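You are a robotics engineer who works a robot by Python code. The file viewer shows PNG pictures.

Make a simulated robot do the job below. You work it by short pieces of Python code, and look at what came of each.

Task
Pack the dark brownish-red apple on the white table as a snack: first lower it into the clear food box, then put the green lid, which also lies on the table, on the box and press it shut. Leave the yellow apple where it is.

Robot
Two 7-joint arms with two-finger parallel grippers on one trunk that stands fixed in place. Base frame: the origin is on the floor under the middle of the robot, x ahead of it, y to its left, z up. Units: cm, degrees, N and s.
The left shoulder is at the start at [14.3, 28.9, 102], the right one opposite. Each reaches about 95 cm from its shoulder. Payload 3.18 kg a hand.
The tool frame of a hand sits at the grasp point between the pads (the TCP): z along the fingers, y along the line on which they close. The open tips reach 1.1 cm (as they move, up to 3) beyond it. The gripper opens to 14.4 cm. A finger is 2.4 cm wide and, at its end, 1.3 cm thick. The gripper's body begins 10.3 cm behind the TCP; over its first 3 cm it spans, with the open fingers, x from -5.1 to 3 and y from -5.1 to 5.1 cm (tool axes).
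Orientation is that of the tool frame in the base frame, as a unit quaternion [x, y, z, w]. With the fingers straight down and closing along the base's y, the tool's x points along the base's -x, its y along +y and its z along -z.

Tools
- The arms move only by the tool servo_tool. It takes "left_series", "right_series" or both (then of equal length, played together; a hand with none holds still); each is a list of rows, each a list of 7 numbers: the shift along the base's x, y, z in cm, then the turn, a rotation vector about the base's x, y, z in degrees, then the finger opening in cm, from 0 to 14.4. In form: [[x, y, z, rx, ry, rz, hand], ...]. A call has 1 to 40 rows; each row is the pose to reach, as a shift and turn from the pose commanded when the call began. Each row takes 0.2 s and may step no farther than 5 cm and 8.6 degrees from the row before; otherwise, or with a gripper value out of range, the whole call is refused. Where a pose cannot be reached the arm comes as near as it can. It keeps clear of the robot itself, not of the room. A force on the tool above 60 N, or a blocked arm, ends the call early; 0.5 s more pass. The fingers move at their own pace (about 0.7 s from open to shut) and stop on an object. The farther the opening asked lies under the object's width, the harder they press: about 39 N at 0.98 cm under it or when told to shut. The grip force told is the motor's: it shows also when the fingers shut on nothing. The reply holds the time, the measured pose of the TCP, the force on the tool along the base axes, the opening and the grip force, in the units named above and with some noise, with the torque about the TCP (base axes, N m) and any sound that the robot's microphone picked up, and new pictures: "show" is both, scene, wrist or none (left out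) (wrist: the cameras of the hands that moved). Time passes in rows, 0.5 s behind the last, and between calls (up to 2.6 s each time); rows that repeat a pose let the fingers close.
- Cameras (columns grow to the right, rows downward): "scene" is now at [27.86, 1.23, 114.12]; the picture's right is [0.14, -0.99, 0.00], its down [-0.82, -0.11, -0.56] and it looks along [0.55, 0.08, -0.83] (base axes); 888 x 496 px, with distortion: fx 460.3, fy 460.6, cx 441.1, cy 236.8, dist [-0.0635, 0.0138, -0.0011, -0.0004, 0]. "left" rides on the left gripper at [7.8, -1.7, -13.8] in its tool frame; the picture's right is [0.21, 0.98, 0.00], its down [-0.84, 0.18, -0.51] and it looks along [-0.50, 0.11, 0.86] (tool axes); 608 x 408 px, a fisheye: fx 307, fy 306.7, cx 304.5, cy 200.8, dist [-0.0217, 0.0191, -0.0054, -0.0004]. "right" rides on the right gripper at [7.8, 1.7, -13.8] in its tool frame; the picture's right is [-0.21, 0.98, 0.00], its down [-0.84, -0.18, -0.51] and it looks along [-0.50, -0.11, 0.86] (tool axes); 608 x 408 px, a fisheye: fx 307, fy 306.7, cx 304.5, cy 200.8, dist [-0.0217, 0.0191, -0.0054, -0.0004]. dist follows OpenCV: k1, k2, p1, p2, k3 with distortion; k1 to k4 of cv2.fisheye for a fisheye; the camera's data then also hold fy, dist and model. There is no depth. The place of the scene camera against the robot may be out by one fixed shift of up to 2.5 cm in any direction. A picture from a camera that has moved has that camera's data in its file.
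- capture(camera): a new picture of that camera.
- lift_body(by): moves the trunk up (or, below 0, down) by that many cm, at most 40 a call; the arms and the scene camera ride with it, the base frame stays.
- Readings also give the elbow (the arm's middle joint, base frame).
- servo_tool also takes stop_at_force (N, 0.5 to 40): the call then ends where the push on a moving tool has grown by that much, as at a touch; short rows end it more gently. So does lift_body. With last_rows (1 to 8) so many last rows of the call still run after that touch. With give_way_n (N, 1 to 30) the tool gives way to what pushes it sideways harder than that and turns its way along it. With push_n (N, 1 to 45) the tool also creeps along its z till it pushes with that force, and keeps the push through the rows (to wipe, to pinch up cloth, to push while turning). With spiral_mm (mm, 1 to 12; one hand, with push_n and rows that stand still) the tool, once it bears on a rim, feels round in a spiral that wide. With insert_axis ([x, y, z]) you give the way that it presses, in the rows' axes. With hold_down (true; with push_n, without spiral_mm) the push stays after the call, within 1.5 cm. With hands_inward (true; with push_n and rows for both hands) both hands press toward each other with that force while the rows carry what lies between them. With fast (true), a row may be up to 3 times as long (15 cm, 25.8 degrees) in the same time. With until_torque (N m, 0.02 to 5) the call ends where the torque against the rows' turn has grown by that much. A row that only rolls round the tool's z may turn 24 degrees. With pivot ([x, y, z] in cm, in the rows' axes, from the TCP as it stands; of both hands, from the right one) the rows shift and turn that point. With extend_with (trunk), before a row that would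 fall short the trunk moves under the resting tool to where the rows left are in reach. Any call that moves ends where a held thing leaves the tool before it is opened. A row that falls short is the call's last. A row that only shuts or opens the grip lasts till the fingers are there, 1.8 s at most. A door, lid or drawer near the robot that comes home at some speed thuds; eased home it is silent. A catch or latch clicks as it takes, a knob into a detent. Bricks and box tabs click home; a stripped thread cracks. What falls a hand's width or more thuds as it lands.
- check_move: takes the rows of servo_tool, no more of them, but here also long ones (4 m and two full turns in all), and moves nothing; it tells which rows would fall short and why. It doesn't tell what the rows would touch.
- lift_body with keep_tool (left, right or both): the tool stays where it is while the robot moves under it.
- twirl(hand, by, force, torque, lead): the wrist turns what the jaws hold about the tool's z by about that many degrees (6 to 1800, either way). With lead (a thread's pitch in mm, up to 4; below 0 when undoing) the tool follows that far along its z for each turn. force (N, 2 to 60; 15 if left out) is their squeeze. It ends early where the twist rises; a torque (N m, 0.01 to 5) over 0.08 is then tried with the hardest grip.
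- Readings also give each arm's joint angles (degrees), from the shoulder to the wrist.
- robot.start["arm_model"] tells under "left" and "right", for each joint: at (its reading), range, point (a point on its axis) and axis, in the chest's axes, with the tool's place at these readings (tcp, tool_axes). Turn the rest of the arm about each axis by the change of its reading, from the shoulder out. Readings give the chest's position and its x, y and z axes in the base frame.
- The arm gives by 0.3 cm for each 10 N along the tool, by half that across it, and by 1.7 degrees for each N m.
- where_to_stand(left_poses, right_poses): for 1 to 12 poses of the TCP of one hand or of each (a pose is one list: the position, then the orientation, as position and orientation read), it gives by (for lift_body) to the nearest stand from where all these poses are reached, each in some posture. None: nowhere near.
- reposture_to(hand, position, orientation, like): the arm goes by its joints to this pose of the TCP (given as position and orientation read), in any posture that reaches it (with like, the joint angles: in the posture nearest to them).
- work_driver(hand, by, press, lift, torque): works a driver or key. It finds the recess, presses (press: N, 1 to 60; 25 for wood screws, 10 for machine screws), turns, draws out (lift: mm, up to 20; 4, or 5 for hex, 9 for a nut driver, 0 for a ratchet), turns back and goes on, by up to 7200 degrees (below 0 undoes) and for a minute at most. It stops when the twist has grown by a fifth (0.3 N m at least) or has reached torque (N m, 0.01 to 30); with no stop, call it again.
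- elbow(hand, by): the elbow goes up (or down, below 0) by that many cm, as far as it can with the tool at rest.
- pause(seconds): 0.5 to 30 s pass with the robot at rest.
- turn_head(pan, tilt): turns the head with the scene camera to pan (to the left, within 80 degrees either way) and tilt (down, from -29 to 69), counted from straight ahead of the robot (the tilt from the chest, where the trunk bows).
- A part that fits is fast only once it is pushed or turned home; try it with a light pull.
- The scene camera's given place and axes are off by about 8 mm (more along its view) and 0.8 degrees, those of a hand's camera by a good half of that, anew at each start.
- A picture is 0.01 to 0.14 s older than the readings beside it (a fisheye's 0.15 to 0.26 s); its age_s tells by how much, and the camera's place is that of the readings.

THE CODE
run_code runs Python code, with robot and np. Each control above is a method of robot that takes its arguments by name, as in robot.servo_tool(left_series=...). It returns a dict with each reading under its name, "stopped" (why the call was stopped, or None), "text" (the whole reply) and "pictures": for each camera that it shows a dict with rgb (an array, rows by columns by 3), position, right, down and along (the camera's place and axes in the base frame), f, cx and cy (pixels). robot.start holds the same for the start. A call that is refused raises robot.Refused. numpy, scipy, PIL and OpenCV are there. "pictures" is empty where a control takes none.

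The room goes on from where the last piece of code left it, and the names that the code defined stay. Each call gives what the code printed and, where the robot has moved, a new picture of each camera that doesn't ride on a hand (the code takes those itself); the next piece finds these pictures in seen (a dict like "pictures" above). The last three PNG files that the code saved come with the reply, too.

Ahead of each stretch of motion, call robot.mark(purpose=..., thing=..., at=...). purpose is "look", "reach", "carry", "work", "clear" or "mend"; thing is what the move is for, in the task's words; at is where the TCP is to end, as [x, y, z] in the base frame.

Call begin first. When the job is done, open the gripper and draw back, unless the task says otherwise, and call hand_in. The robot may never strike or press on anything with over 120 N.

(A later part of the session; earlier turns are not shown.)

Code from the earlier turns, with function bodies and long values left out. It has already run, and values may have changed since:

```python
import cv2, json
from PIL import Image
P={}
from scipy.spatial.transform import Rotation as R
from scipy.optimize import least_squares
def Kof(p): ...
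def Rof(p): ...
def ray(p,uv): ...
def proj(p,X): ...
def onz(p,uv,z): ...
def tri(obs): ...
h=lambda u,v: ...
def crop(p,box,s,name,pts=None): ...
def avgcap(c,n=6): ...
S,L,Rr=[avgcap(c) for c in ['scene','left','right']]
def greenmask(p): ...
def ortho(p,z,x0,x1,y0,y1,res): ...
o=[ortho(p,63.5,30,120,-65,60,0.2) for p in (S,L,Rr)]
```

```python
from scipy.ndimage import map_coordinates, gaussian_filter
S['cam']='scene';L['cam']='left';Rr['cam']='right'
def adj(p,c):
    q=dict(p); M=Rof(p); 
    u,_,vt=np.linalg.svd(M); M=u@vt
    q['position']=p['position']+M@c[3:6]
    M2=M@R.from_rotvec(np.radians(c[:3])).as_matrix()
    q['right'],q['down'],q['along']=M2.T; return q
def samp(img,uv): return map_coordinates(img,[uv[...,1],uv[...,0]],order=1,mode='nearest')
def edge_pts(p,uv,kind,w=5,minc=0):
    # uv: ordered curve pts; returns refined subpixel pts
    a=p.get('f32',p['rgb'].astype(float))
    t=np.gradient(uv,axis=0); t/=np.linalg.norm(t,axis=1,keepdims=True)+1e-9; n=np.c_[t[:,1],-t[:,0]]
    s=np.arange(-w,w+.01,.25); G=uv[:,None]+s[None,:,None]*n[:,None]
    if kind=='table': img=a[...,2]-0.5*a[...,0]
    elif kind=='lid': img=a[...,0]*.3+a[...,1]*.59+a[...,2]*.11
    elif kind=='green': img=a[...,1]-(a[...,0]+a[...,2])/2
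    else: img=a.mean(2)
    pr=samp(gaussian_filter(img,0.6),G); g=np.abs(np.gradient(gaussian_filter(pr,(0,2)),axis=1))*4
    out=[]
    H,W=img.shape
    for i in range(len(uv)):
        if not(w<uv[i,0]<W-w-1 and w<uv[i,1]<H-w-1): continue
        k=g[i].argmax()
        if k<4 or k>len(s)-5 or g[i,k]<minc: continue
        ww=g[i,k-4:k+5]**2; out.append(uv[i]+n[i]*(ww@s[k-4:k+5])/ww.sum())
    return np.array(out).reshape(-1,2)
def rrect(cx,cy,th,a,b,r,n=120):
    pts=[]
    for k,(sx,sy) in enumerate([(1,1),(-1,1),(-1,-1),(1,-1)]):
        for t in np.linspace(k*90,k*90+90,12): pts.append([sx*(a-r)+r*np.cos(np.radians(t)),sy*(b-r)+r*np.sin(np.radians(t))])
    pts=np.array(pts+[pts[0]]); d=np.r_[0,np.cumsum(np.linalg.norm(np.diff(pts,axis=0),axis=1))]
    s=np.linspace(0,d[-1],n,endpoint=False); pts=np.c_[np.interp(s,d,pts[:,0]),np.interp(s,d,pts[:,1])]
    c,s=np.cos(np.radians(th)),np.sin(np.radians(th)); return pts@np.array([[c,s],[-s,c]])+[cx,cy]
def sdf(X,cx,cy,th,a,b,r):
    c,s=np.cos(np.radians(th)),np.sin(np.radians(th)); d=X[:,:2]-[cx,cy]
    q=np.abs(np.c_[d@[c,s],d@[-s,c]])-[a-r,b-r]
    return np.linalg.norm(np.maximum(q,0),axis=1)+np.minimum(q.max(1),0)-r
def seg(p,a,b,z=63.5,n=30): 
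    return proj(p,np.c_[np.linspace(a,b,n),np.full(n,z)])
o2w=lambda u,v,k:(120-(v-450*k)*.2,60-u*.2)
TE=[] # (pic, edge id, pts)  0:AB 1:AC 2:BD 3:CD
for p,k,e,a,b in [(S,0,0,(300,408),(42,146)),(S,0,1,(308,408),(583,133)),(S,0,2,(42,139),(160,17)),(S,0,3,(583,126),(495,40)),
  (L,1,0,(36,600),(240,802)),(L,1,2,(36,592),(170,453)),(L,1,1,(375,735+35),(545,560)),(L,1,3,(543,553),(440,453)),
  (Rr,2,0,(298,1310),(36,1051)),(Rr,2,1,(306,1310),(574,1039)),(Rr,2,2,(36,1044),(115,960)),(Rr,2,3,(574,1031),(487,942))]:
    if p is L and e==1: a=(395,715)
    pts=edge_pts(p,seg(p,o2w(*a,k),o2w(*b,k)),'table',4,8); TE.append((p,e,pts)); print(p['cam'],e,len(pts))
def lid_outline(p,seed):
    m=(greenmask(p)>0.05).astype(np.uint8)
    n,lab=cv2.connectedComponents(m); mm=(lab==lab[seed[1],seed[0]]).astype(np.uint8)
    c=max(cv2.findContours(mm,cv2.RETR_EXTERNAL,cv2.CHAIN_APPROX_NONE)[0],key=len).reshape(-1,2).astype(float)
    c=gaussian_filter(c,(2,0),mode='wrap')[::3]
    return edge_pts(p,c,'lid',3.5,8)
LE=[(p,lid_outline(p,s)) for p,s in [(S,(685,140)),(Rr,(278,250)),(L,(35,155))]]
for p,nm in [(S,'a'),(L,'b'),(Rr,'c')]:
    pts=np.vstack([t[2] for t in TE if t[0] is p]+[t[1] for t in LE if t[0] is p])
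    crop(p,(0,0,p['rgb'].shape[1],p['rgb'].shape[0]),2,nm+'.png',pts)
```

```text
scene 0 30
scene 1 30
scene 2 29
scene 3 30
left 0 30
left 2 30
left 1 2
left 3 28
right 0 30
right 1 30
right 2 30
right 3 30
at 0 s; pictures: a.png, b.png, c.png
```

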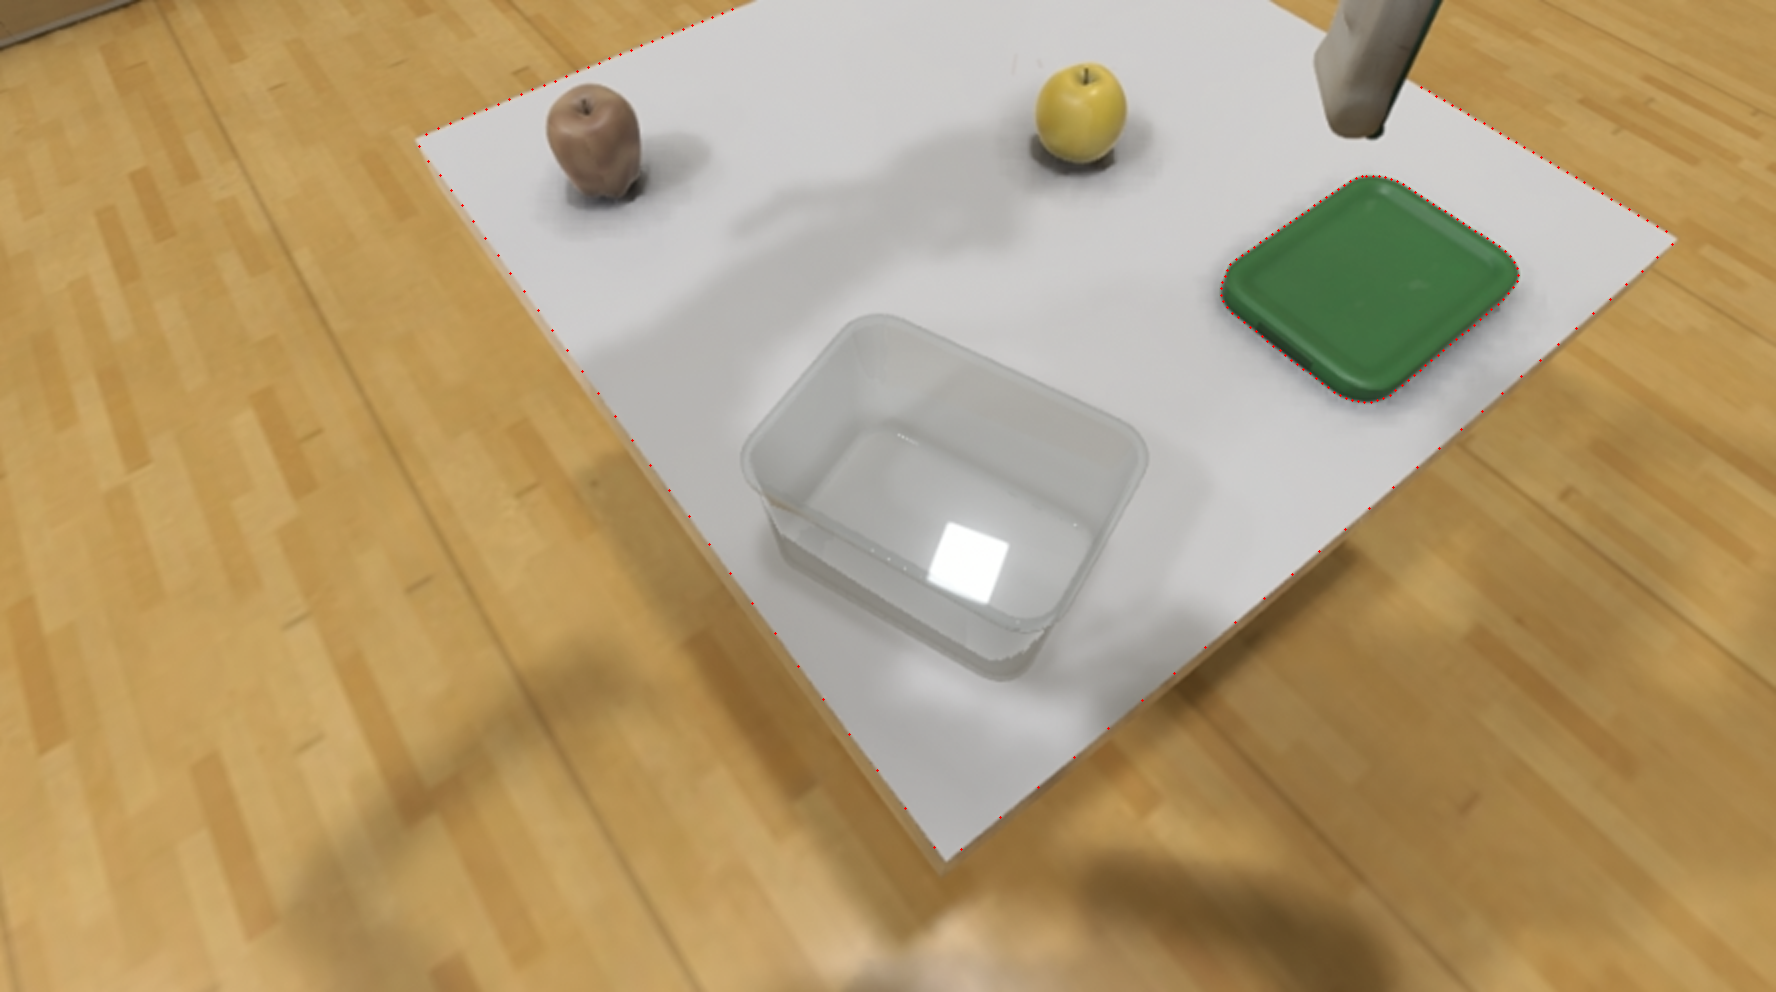

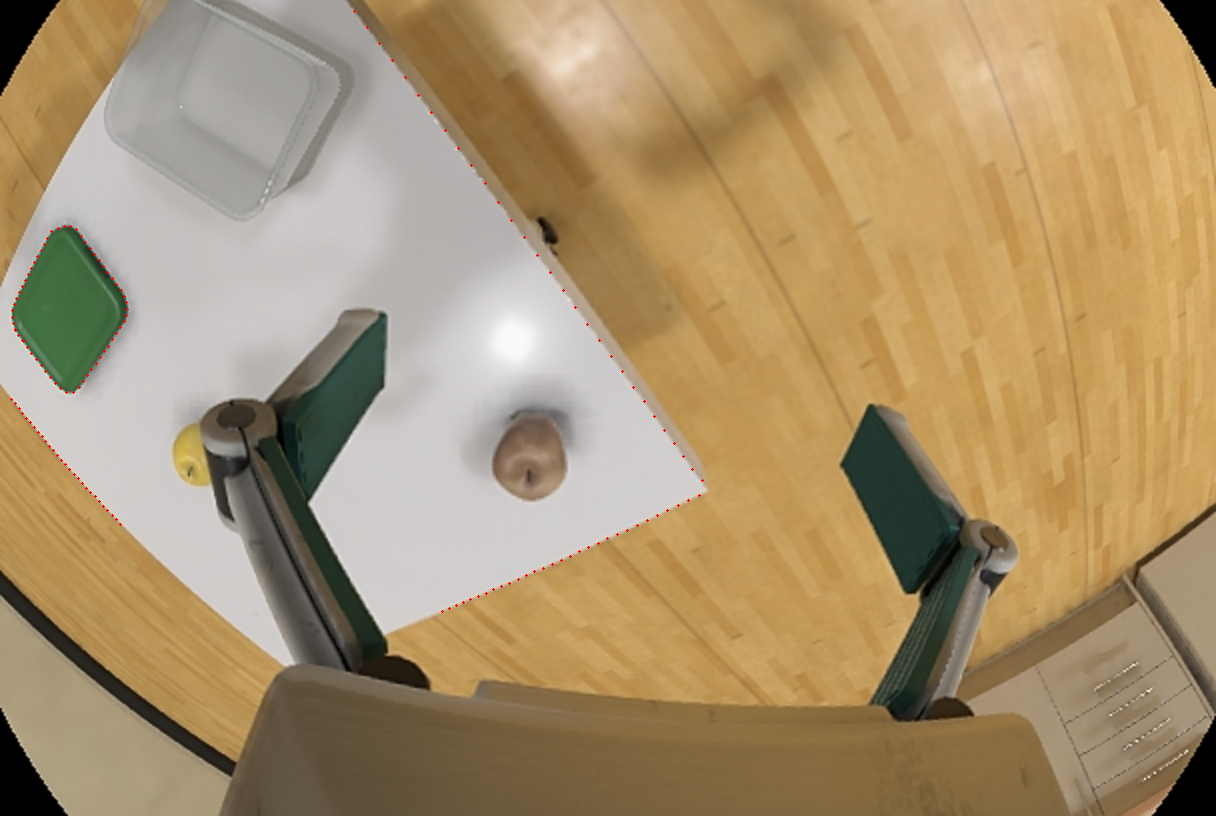

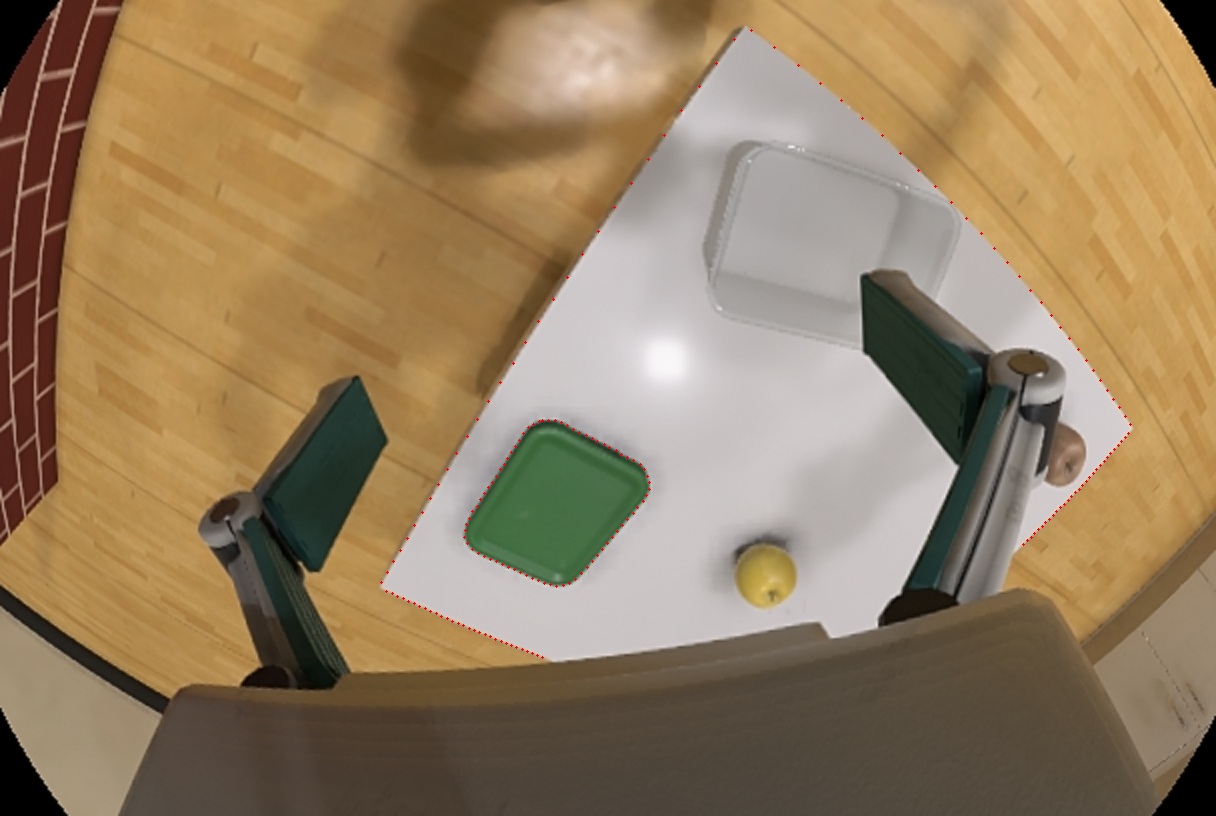

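```python
TE=[t for t in TE if len(t[2])>5]
def c2p(pts,x0,y0,s): return (np.array(pts,float)+.5)/s-.5+[x0,y0]
BE=[(S,c2p([(425,84),(470,96),(600,156),(800,248),(1040,357),(1085,398),(1098,450),(1085,495),(1000,635),(900,800),(860,858),(790,881),(740,872),(500,740),(300,628),(110,520),(78,460),(95,402),(200,275),(330,122),(380,90)],355,140,5)),
(L,c2p([(262,290),(290,357),(440,457),(570,540),(610,552),(655,522),(740,360),(797,210),(320,110),(355,15)],0,0,5)),
(Rr,c2p([(92,720),(130,790),(300,836),(460,870),(728,560),(700,660),(690,500),(260,353)],335,0,5))]
CAL={'scene':np.zeros(6),'left':np.zeros(6),'right':np.zeros(6)}
A_=lambda p:adj(p,CAL[p['cam']])
def floor_matches(p,q,res=.4,hw=24,sr=18):
    x0,x1,y0,y1=-40,220,-200,200
    oo=[ortho(A_(k),0,x0,x1,y0,y1,res).astype(np.float32) for k in (p,q)]
    ok=[cv2.erode(((o[...,0]-o[...,2]>45)&(o[...,0]>110)&(o[...,1]>.65*o[...,0])).astype(np.uint8),np.ones((2*hw+9,2*hw+9),np.uint8)) for o in oo]
    g=[np.log(o.mean(2)+5) for o in oo]; g=[gaussian_filter(k,1)-gaussian_filter(k,6) for k in g]
    U=[];V=[]
    for i in range(hw+sr,g[0].shape[0]-hw-sr-1,20):
        for j in range(hw+sr,g[0].shape[1]-hw-sr-1,20):
            if not(ok[0][i,j] and ok[1][i,j]): continue
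            m=cv2.matchTemplate(g[1][i-hw-sr:i+hw+sr+1,j-hw-sr:j+hw+sr+1],g[0][i-hw:i+hw+1,j-hw:j+hw+1],cv2.TM_CCOEFF_NORMED)
            a,b=np.unravel_index(m.argmax(),m.shape)
            if m[a,b]<.8 or min(a,b)<1 or max(a,b)>2*sr-1: continue
            gr=np.array([m[a+1,b]-m[a-1,b],m[a,b+1]-m[a,b-1]])/2
            hx=(m[a+1,b+1]+m[a-1,b-1]-m[a+1,b-1]-m[a-1,b+1])/4
            Hh=np.array([[m[a+1,b]+m[a-1,b]-2*m[a,b],hx],[hx,m[a,b+1]+m[a,b-1]-2*m[a,b]]])
            d=-np.linalg.solve(Hh,gr)
            if abs(d).max()>1.2: continue
            U.append(proj(A_(p),[x1-i*res,y1-j*res,0])[0]); V.append(proj(A_(q),[x1-(i+a-sr+d[0])*res,y1-(j+b-sr+d[1])*res,0])[0])
    return p,q,np.array(U),np.array(V)
FM=[floor_matches(*k) for k in [(S,L),(S,Rr),(L,Rr)]]; print([len(f[2]) for f in FM])
names=['zt','ax','ay','tth','ta','tb','lx','ly','lth','la','lb','lr','lh','bx','by','bth','ba','bb','br','bz']
G=dict(zip(names,[63.5,37.5,-.5,45.5,76,78,83.5,-27.8,-44,10.4,7.7,3,1.5,52,1,68,10,7.4,2.5,74]))
def lid_res(q,uv,x,y,th,z,g):
    ds=[sdf(onz(q,uv,z+hh),x,y,th,g['la'],g['lb'],g['lr'])+o for hh,o in [(0,0),(g['lh']/2,0),(g['lh']-.25,0),(g['lh'],.25)]]
    return np.min(ds,0)*q['f']/np.linalg.norm(onz(q,uv,z)-q['position'],axis=1)
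EXTRA=[]
def resid(v,split=False):
    C={'scene':v[:6],'left':v[6:12],'right':v[12:18]}; g=dict(zip(names,v[18:])); out={}
    cache={}
    def A(p):
        if id(p) not in cache: cache[id(p)]=adj(p,C[p['cam']])
        return cache[id(p)]
    out['prior']=np.r_[v[:3]/.6,v[3:6]/1.3,v[6:9]/.3,v[9:12]/.3,v[12:15]/.3,v[15:18]/.3]
    e1=np.array([np.cos(np.radians(g['tth'])),np.sin(np.radians(g['tth']))]); e2=np.array([e1[1],-e1[0]])
    for k,(p,e,uv) in enumerate(TE):
        q=A(p); X=onz(q,uv,g['zt']); d=X[:,:2]-[g['ax'],g['ay']]
        r=[d@e2,d@e1,d@e1-g['ta'],d@e2-g['tb']][e]
        out[f'T{k}{p["cam"]}{e}']=r*q['f']/np.linalg.norm(X-q['position'],axis=1)*.7
    for k,(p,uv) in enumerate(LE): out[f'L{k}']=lid_res(A(p),uv,g['lx'],g['ly'],g['lth'],g['zt'],g)*.7
    for k,(p,uv) in enumerate(BE):
        q=A(p); X=onz(q,uv,g['bz']); out[f'B{k}']=sdf(X,g['bx'],g['by'],g['bth'],g['ba'],g['bb'],g['br'])*q['f']/np.linalg.norm(X-q['position'],axis=1)
    for k,(p,q,U,V) in enumerate(FM):
        if len(U): out[f'F{k}']=(proj(A(q),onz(A(p),U,0))-V).ravel()
    for k,f in enumerate(EXTRA): out[f'E{k}']=np.atleast_1d(f(A,g))
    return out if split else np.concatenate(list(out.values()))
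def solve():
    global G
    v0=np.r_[CAL['scene'],CAL['left'],CAL['right'],[G[n] for n in names]]
    s=least_squares(resid,v0,loss='soft_l1',f_scale=1.5); v=s.x
    sd=np.sqrt(np.diag(np.linalg.pinv(s.jac.T@s.jac)))
    CAL.update(scene=v[:6],left=v[6:12],right=v[12:18]); G=dict(zip(names,v[18:]))
    print(CAL); print({n:(round(float(a),2),round(float(b),2)) for n,a,b in zip(names,v[18:],sd[18:])})
    print({k:round(float(np.sqrt(np.mean(r**2))),2) for k,r in resid(v,True).items()})
solve()
print('redstem',tri([(A_(S),h(587,110)),(A_(L),h(529,473)),(A_(Rr),h(1068,465))]))
print('red',tri([(A_(S),h(595,140)),(A_(L),h(530,457))]))
```

```text
[86, 116, 62]
{'scene': array([-0.67, -0.31,  0.1 , -0.97, -0.74, -0.03]), 'left': array([-0.25, -0.09,  0.14, -0.14, -0.51, -0.79]), 'right': array([ 0.13, -0.05,  0.17,  0.33,  0.41,  0.29])}
{'zt': (63.71, 0.24), 'ax': (37.62, 0.36), 'ay': (0.53, 0.29), 'tth': (44.85, 0.21), 'ta': (75.24, 0.29), 'tb': (78.53, 0.32), 'lx': (82.85, 0.42), 'ly': (-27.35, 0.34), 'lth': (-44.55, 0.37), 'la': (10.12, 0.11), 'lb': (7.37, 0.05), 'lr': (2.9, 0.15), 'lh': (2.39, 0.16), 'bx': (56.38, 0.37), 'by': (3.07, 0.27), 'bth': (65.7, 0.38), 'ba': (9.64, 0.06), 'bb': (7.14, 0.05), 'br': (2.48, 0.17), 'bz': (73.69, 0.26)}
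{'prior': 1.0, 'T0scene0': 0.15, 'T1scene1': 0.07, 'T2scene2': 0.13, 'T3scene3': 0.11, 'T4left0': 0.09, 'T5left2': 0.1, 'T6left3': 0.08, 'T7right0': 0.09, 'T8right1': 0.13, 'T9right2': 0.16, 'T10right3': 0.09, 'L0': 0.19, 'L1': 0.17, 'L2': 0.24, 'B0': 0.55, 'B1': 0.62, 'B2': 0.55, 'F0': 1.03, 'F1': 0.63, 'F2': 0.43}
redstem (array([86.99, 34.09, 70.89]), [array([-0.7, -0.1]), array([-0.2,  0.1]), array([-0.3, -0. ])])
red (array([87.03, 34.01, 68.16]), [array([ 0.4, -0.5]), array([ 0.3, -0.4])])
at 0 s; pictures: none, as the robot has not moved
```

```python
def ori(xdir,tilt=0,tdir=None):
    # fingers down, tool x pointing to azimuth xdir; then fingers leaned by tilt toward azimuth tdir
    r=R.from_euler('z',xdir-180,degrees=True)*R.from_quat([0,1,0,0])
    if tilt:
        if tdir is None: tdir=xdir+180
        ax=np.array([np.sin(np.radians(tdir)),-np.cos(np.radians(tdir)),0]); r=R.from_rotvec(ax*np.radians(tilt))*r
    return r
print(ori(180,30).as_matrix())
pose=lambda p,r:[float(x) for x in list(p)+list(r.as_quat())]
def wts(**k):
    try: return robot.where_to_stand(**k)['text']
    except robot.Refused as e: return 'REF '+str(e)
for t in [0,10,20,30]: print('apple',t,wts(left_poses=[pose([87,34,68.5],ori(180,t))]))
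for t in [0,10,20,30,40]: print('lidL',t,wts(left_poses=[pose([74.8,-19.4,66.3],ori(135.5,t))]))
for t in [0,10,-10,-20]: print('lidR',t,wts(right_poses=[pose([90.9,-35.3,66.3],ori(-44.5,t))]))
```

```text
[[-0.87  0.    0.5 ]
 [-0.    1.   -0.  ]
 [-0.5  -0.   -0.87]]
apple 0 by: None
apple 10 by: -10.0
apple 20 by: -10.0
apple 30 by: -10.0
lidL 0 by: None
lidL 10 by: None
lidL 20 by: None
lidL 30 by: -10.0
lidL 40 by: -10.0
lidR 0 by: None
lidR 10 by: None
lidR -10 by: None
lidR -20 by: -10.0
at 0 s; pictures: scene
```

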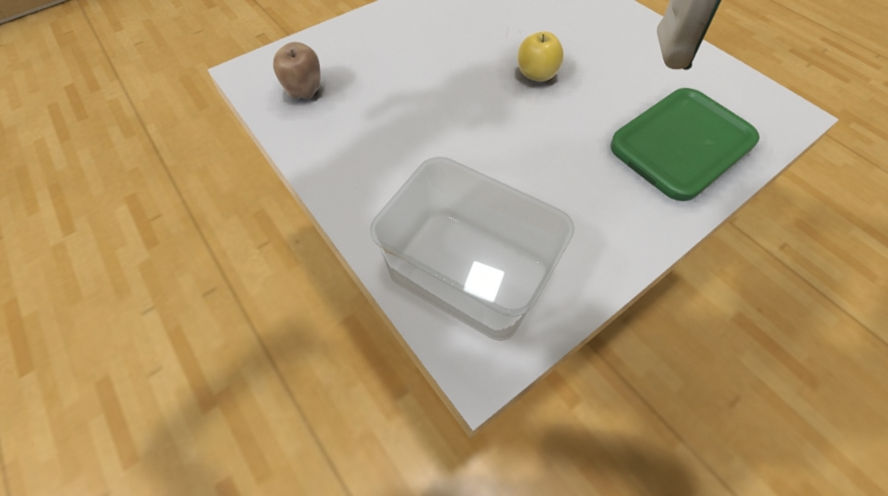

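```python
q=A_(L); X=np.array([87,34,69.]); d=np.linalg.norm(X-q['position'])
r1,r2=ray(q,[h(493,461),h(567,461)]); print('dia',d*np.arccos(r1@r2))
for v in [415,461,473,500]:
    r=ray(q,[h(530,v)])[0]; print(v,q['position']+r*(87-q['position'][0])/r[0])
robot.mark(purpose='reach',thing='dark brownish-red apple',at=[60.3,36.4,91.7])
st=robot.lift_body(by=-10); print(st['text'])
```

```text
dia 7.0609195520360775
415 [87.   33.14 60.99]
461 [87.   34.03 68.98]
473 [87.   34.22 70.81]
500 [87.   34.63 74.62]
clock: 1.9
left_position: [62.48, 36.49, 81.09]
left_orientation: [-0.001, 0.993, -0.001, -0.118]
left_wrist_force: [0.4, 1.0, -0.5]
left_ft_torque: [0.01, 0.04, 0.01]
left_opening: 14.39
left_finger_force: 0.1
left_joint angles: [170.0, 53.4, -110.7, 97.6, 164.0, -128.9, 88.8]
left_elbow: [41.29, 56.15, 102.8]
right_position: [47.68, -13.61, 93.37]
right_orientation: [0.0, 1.0, 0.001, 0.001]
right_wrist_force: [0.2, -0.7, -0.2]
right_ft_torque: [0.03, 0.04, 0.02]
right_opening: 14.36
right_finger_force: 0.1
right_joint angles: [169.8, 32.6, -74.8, 118.1, -97.7, 129.7, -132.9]
right_elbow: [47.32, -45.88, 108.6]
trunk travel left (down, up): [-0.9, 36.1]
chest position: [18.88, -0.09, 92.87]
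chest axes: [[0.6589, 0.0, -0.7523], [0.0, 1.0, 0.0], [0.7523, 0.0, 0.6589]]
head pan, tilt: [7.8, 56.2]
the left hand was carried 2.3 cm aside
at 2 s; pictures: scene
```

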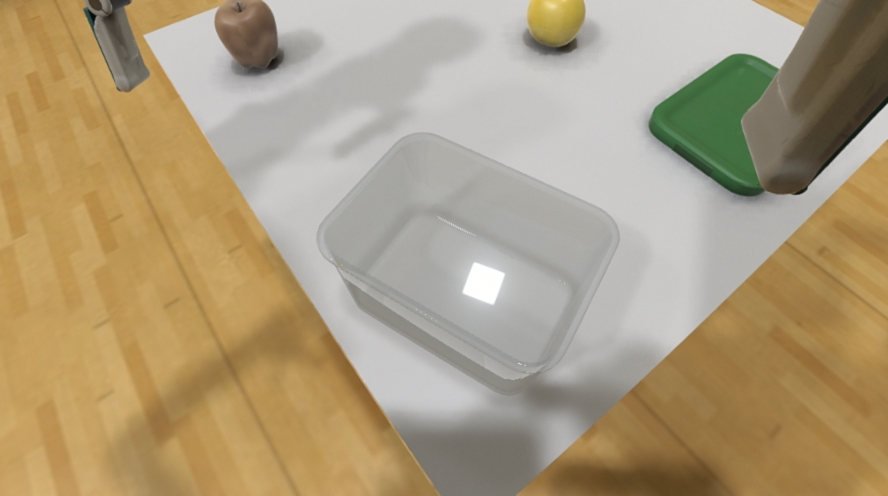

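```python
def cap(c,n=4):
    p=avgcap(c,n); p['cam']=c; return p
S1,L1,R1=cap('scene'),cap('left'),cap('right')
print(S1['position'],S1['along'])
from scipy.spatial.transform import Slerp
AM=robot.start['arm_model']
def fk(hand,q,chest,allp=False):
    m=AM[hand]; Rm=np.eye(3); t=np.zeros(3); pts=[]
    for i in range(7):
        a=np.array(m['axis'][i]); pt=np.array(m['point'][i]); pts.append(Rm@pt+t)
        r=cv2.Rodrigues(a/np.linalg.norm(a)*np.radians(q[i]-m['at'][i]))[0]
        t=t+Rm@(pt-r@pt); Rm=Rm@r
    cp,ca=chest; ca=np.array(ca).T
    P_=cp+ca@(Rm@np.array(m['tcp'])+t); R_=ca@Rm@np.array(m['tool_axes']).T
    return (P_,R_,np.array(pts)@ca.T+cp) if allp else (P_,R_)
ch=lambda s:(np.array(s['chest position']),np.array(s['chest axes']))
print(fk('left',st['left_joint angles'],ch(st),True)); print(fk('right',st['right_joint angles'],ch(st),True))
CMD={hd:(np.array(st[hd+'_position']),R.from_quat(st[hd+'_orientation']),14.4) for hd in ['left','right']}
def rows(hand,poses):
    p0,r0,_=CMD[hand]
    return [[float(x) for x in list(np.array(p)-p0)+list(np.degrees((r*r0.inv()).as_rotvec()))+[g]] for p,r,g in poses]
def ease(n,k=0.7):
    t=np.arange(1,n+1)/n; return (1-k)*t+k*(3*t**2-2*t**3)
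def bez(a,b,n,via=(),k=0.7):
    from math import comb
    C=[np.array(a[0],float)]+[np.array(v,float) for v in via]+[np.array(b[0],float)]; m=len(C)-1
    sl=Slerp([0,1],R.concatenate([a[1],b[1]]))
    return [(sum(comb(m,i)*t**i*(1-t)**(m-i)*C[i] for i in range(m+1)),sl(min(t,1)),min(14.4,a[2]+(b[2]-a[2])*t)) for t in ease(n,k)]
def chk(left=None,right=None):
    k={}
    if left: k['left_series']=rows('left',left)
    if right: k['right_series']=rows('right',right)
    try: print(robot.check_move(**k)['text'])
    except robot.Refused as e: print('REF',e)
def go(left=None,right=None,quiet=False,**k):
    global st
    if left: k['left_series']=rows('left',left)
    if right: k['right_series']=rows('right',right)
    st=robot.servo_tool(**k)
    for hd,ps in [('left',left),('right',right)]:
        if ps:
            CMD[hd]=ps[-1] if not st['stopped'] else (np.array(st[hd+'_position']),R.from_quat(st[hd+'_orientation']),ps[-1][2])
    if not quiet: print(st['text'])
    return st
for t in [15,20,25]:
    o=ori(180,t); zt=o.as_matrix()[:,2]; gp=np.array([87,34,69.3]); ob=ori(155.7,t)
    print(t); chk(left=[(gp-zt*11,o,11),(gp,o,11),(gp+[-4,-2,14],o,7),(np.array([56.4,3,83]),ob,7),(np.array([56.4,3,69.3]),ob,7)])
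crop(L1,(0,0,608,408),2,'a.png');crop(R1,(0,0,608,408),2,'b.png');crop(S1,(0,0,888,496),2,'c.png')
```

```text
[ 37.46   1.23 100.99] [ 0.55  0.08 -0.83]
(array([62.58, 36.36, 81.  ]), array([[-0.97,  0.  , -0.24],
       [ 0.  ,  1.  ,  0.  ],
       [ 0.24, -0.  , -0.97]]), array([[ 20.2 ,  21.47,  91.37],
       [ 20.2 ,  28.77,  91.37],
       [ 25.77,  37.54,  94.74],
       [ 41.34,  56.25, 102.89],
       [ 51.34,  51.42, 104.37],
       [ 68.49,  36.35, 105.4 ],
       [ 67.2 ,  36.36, 100.05]]))
(array([ 47.71, -13.65,  93.26]), array([[-1.,  0.,  0.],
       [ 0.,  1.,  0.],
       [-0.,  0., -1.]]), array([[ 20.2 , -21.65,  91.37],
       [ 20.2 , -28.95,  91.37],
       [ 28.08, -34.84,  96.11],
       [ 47.45, -46.01, 108.7 ],
       [ 49.19, -35.86, 113.1 ],
       [ 47.68, -13.68, 118.36],
       [ 47.68, -13.67, 112.86]]))
15
every row is in reach
20
every row is in reach
25
every row is in reach
at 2 s; pictures: scene, a.png, b.png, c.png
```

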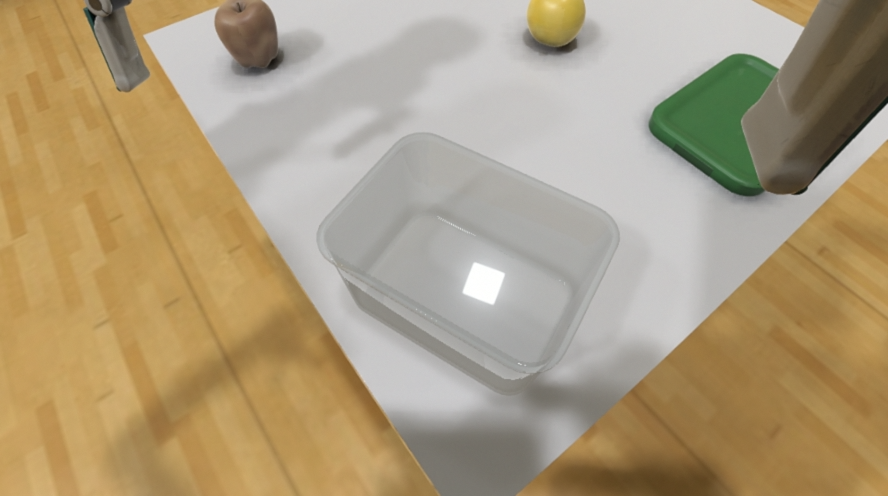

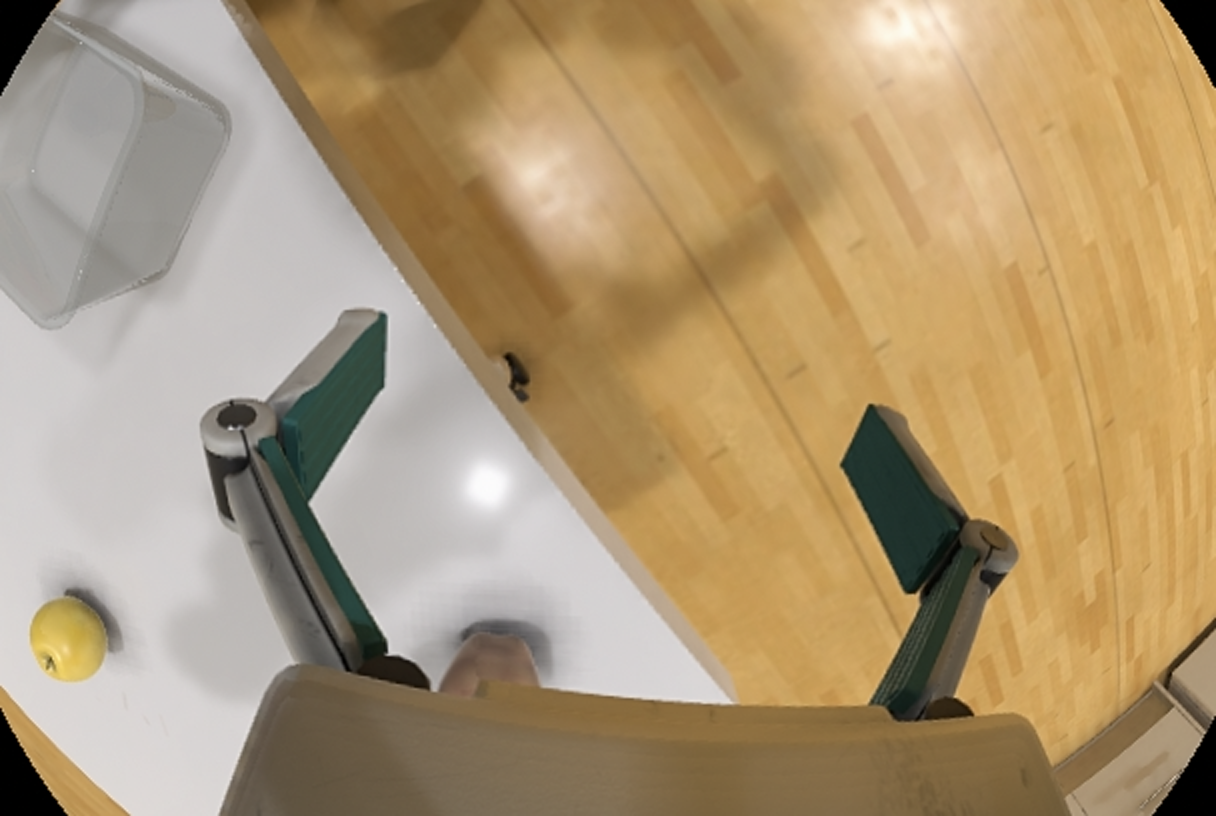

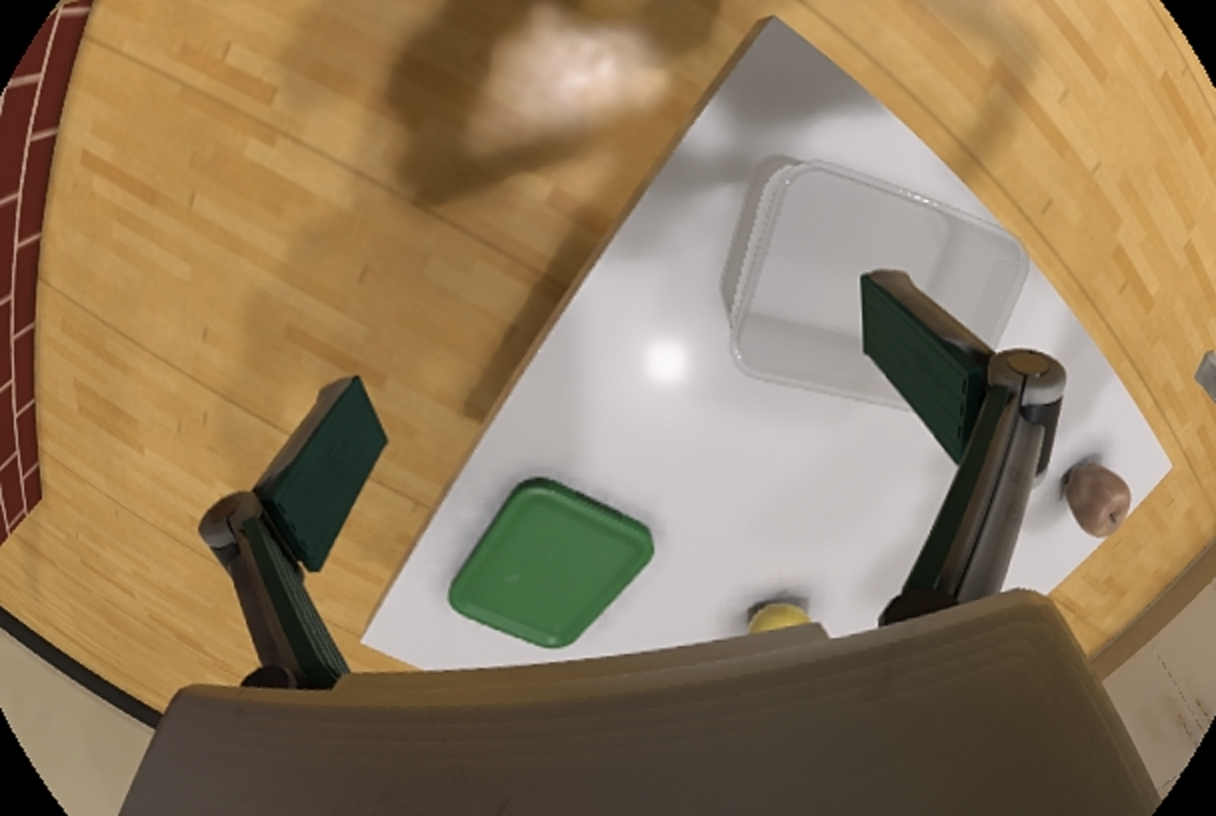

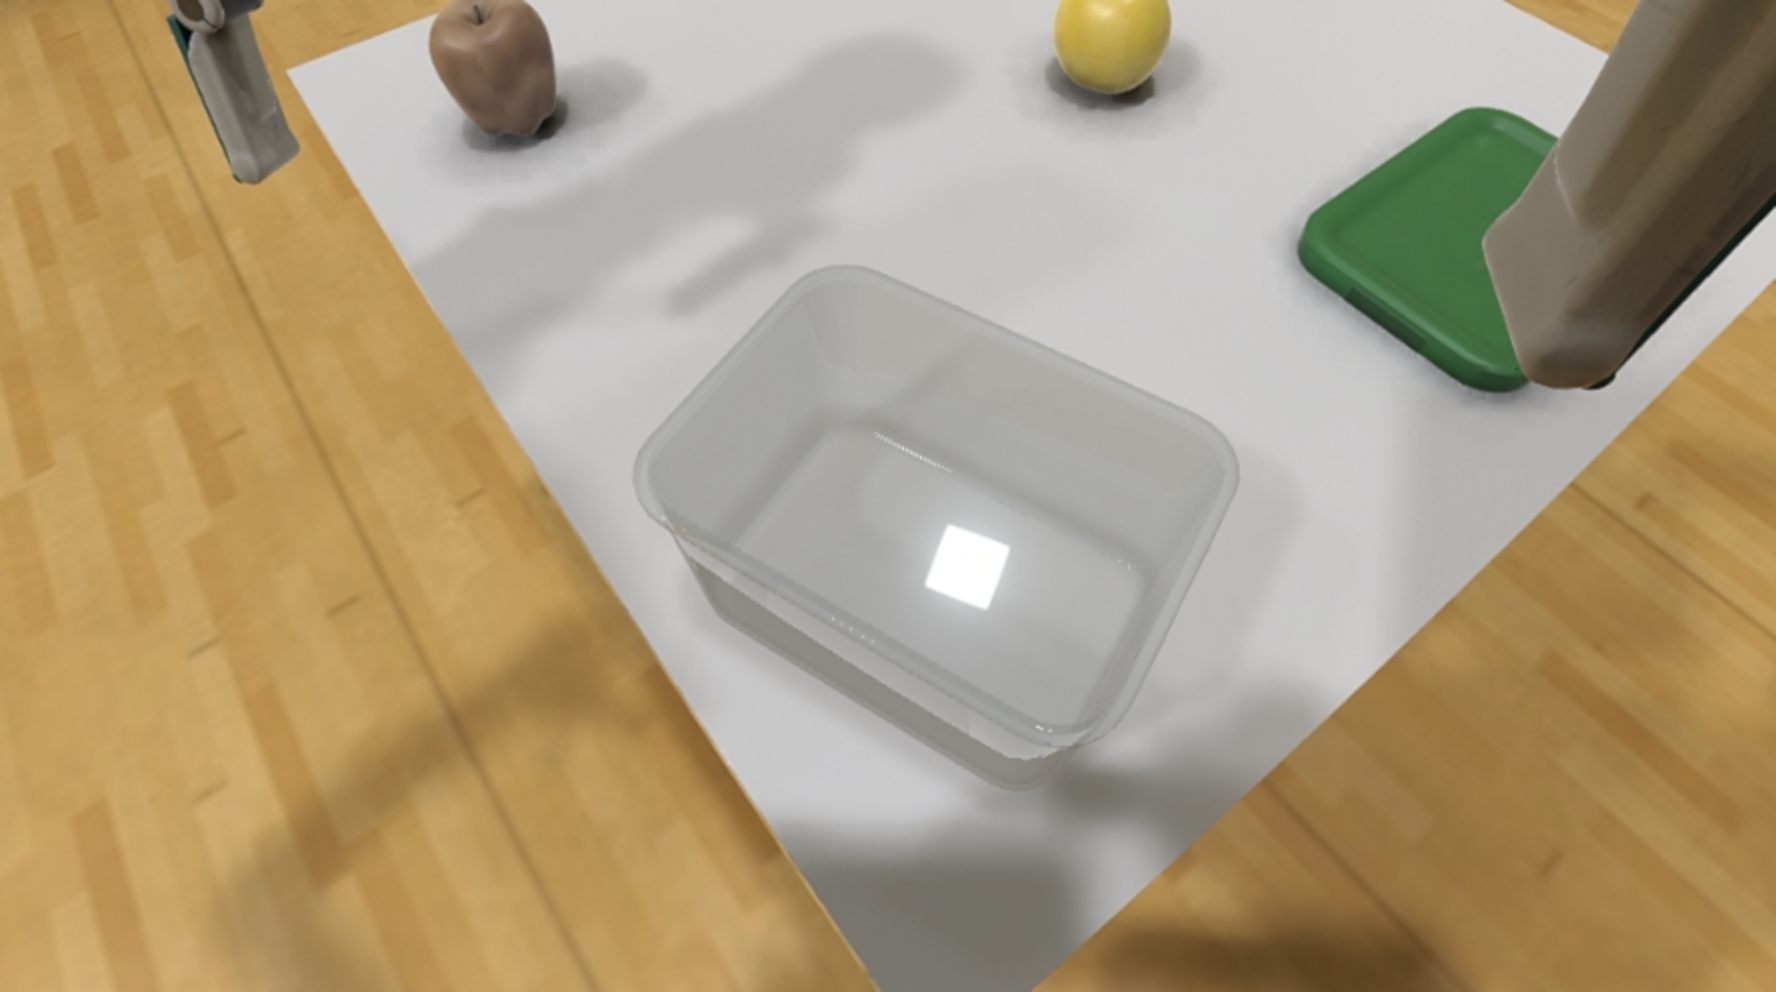

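```python
U=lambda a:np.array([np.cos(np.radians(a)),np.sin(np.radians(a)),0])
Z=np.array([0,0,1.])
lc=np.array([G['lx'],G['ly'],66.4]); u=U(G['lth']); bc=np.array([G['bx'],G['by'],76.])
for az in [135.5,-44.5]:
    pre=[] if az>0 else [(np.array([65,-25,88.]),ori(70),10)]
    ps=pre+[(lc+u*9+Z*10,ori(az,22,-44.5),7.2),(lc+u*13+Z*2,ori(az,22,-44.5),7.2),(lc+u*13,ori(az,22,-44.5),7.2),(lc+u*1.3,ori(az),7.2),(lc+u*1.3+Z*14,ori(az),7.2),
      ((lc-10*u+bc)/2+Z*9+U(-80)*11.3,ori(az-35),7.2),(bc+U(-114.3)*11.3+Z*4,ori(az-70),7.2),(bc+U(-114.3)*11.3-Z*2,ori(az-70),7.2)]
    print(az); chk(right=ps)
az=135.5
ps=[(np.array([56.4,12,83]),ori(155.7,15),7),(lc-u*21.3+Z*14,ori(az),7.2),(lc-u*21.3,ori(az),7.2),(lc-u*21.3+Z*14,ori(az),7.2),((lc-10*u+bc)/2+Z*9-U(-80)*11.3,ori(az-35),7.2),(bc-U(-114.3)*11.3+Z*4,ori(az-70),7.2),(bc-U(-114.3)*11.3-Z*2,ori(az-70),7.2)]
chk(left=ps)
crop(S1,(635,40,795,205),7,'a.png')
```

```text
135.5
every row is in reach
-44.5
right hand would fall short: row 2, 3, 4, 5, 6, 7, 8, 9 (row 2: joint 1, 7 at its end (1 is at the shoulder); short by 16.6 cm and 144.0 degrees; another posture of the arm reaches the last pose; with extend_with the robot looks for a place from which the rows are in reach)
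left hand would fall short: row 2, 3, 4 (row 2: the arm would meet the robot's body; short by 2.0 cm and 2.0 degrees; another posture of the arm reaches the last pose; with extend_with the robot looks for a place from which the rows are in reach)
at 2 s; pictures: scene, a.png
```

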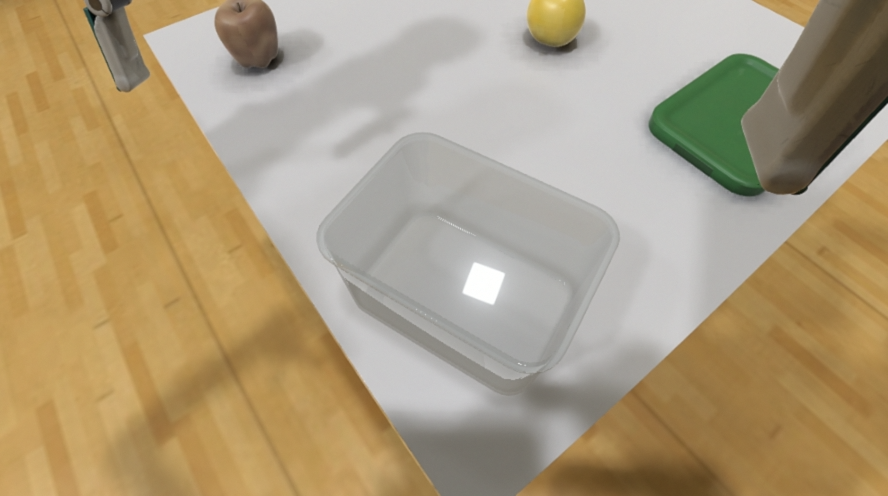

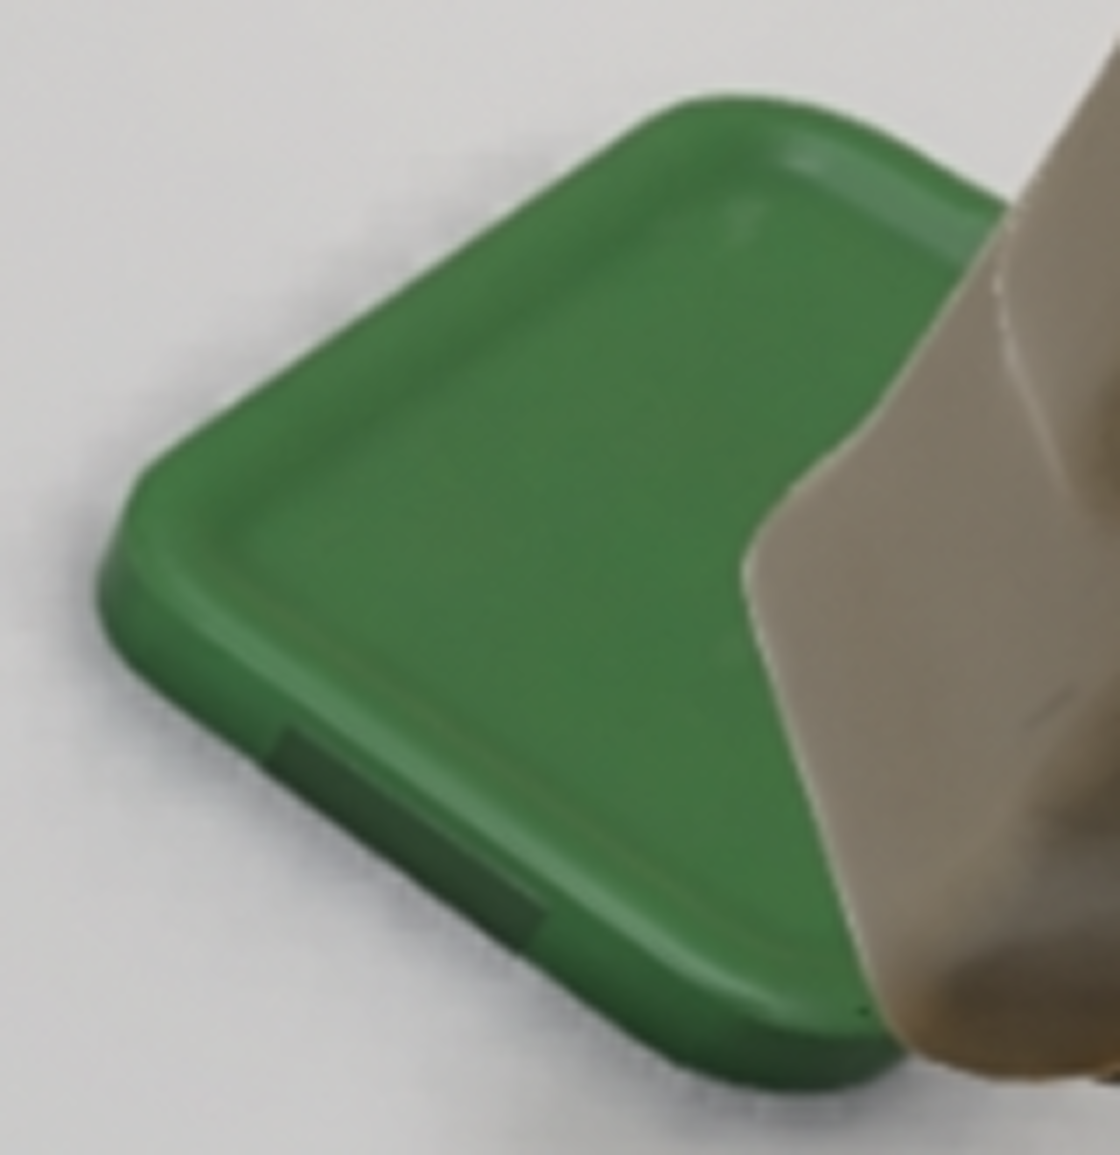

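```python
oa=ori(180,17); za=oa.as_matrix()[:,2]; gp=np.array([87,34,69.3])
lp=bez(CMD['left'],(gp-za*9.5,oa,10.5),11,via=[[80,34.3,84]])
rp=bez(CMD['right'],(lc+u*1+Z*11,ori(135.5,22,-44.5),14.4),11)
lp=bez(CMD['left'],(gp-za*9.5,oa,10.5),13,via=[[80,34.3,84]])
rp=bez(CMD['right'],(lc+u*1+Z*11,ori(135.5,22,-44.5),14.4),13)
chk(lp,rp)
robot.mark(purpose='reach',thing='dark brownish-red apple',at=[float(x) for x in gp])
go(lp,rp)
S2,L2,R2=cap('scene'),cap('left'),cap('right')
crop(L2,(0,0,608,408),2,'a.png',proj(A_(L2),[gp,[87,34.1,70.9]]));crop(R2,(0,0,608,408),2,'b.png',proj(A_(R2),np.c_[rrect(G['lx'],G['ly'],G['lth'],G['la'],G['lb'],G['lr']),np.full(120,G['zt'])]))
```

```text
every row is in reach
clock: 5.1
left_position: [84.38, 33.7, 78.11]
left_orientation: [-0.001, 0.989, 0.001, 0.145]
left_wrist_force: [-0.3, -0.5, 0.0]
left_ft_torque: [0.0, 0.05, -0.01]
left_opening: 10.43
left_finger_force: 0.1
left_joint angles: [144.2, 41.9, -82.0, 78.4, 116.4, -108.3, 70.7]
left_elbow: [48.79, 50.85, 94.93]
right_position: [83.16, -27.82, 77.35]
right_orientation: [0.37, 0.91, -0.073, 0.173]
right_wrist_force: [-0.7, -1.1, 0.2]
right_ft_torque: [0.01, -0.01, 0.01]
right_opening: 14.36
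right_finger_force: 0.0
right_joint angles: [151.0, 30.3, -95.5, 79.5, -139.6, 115.4, -126.5]
right_elbow: [52.55, -44.4, 98.37]
left joints allow a turn about the tool's z of: [260.0, -110.0]
right joints allow a turn about the tool's z of: [310.0, -50.0]
trunk travel left (down, up): [-0.9, 36.1]
chest position: [18.61, 0.07, 93.1]
chest axes: [[0.6635, 0.0, -0.7481], [0.0, 1.0, 0.0], [0.7481, 0.0, 0.6635]]
head pan, tilt: [7.8, 56.2]
at 5 s; pictures: scene, a.png, b.png
```

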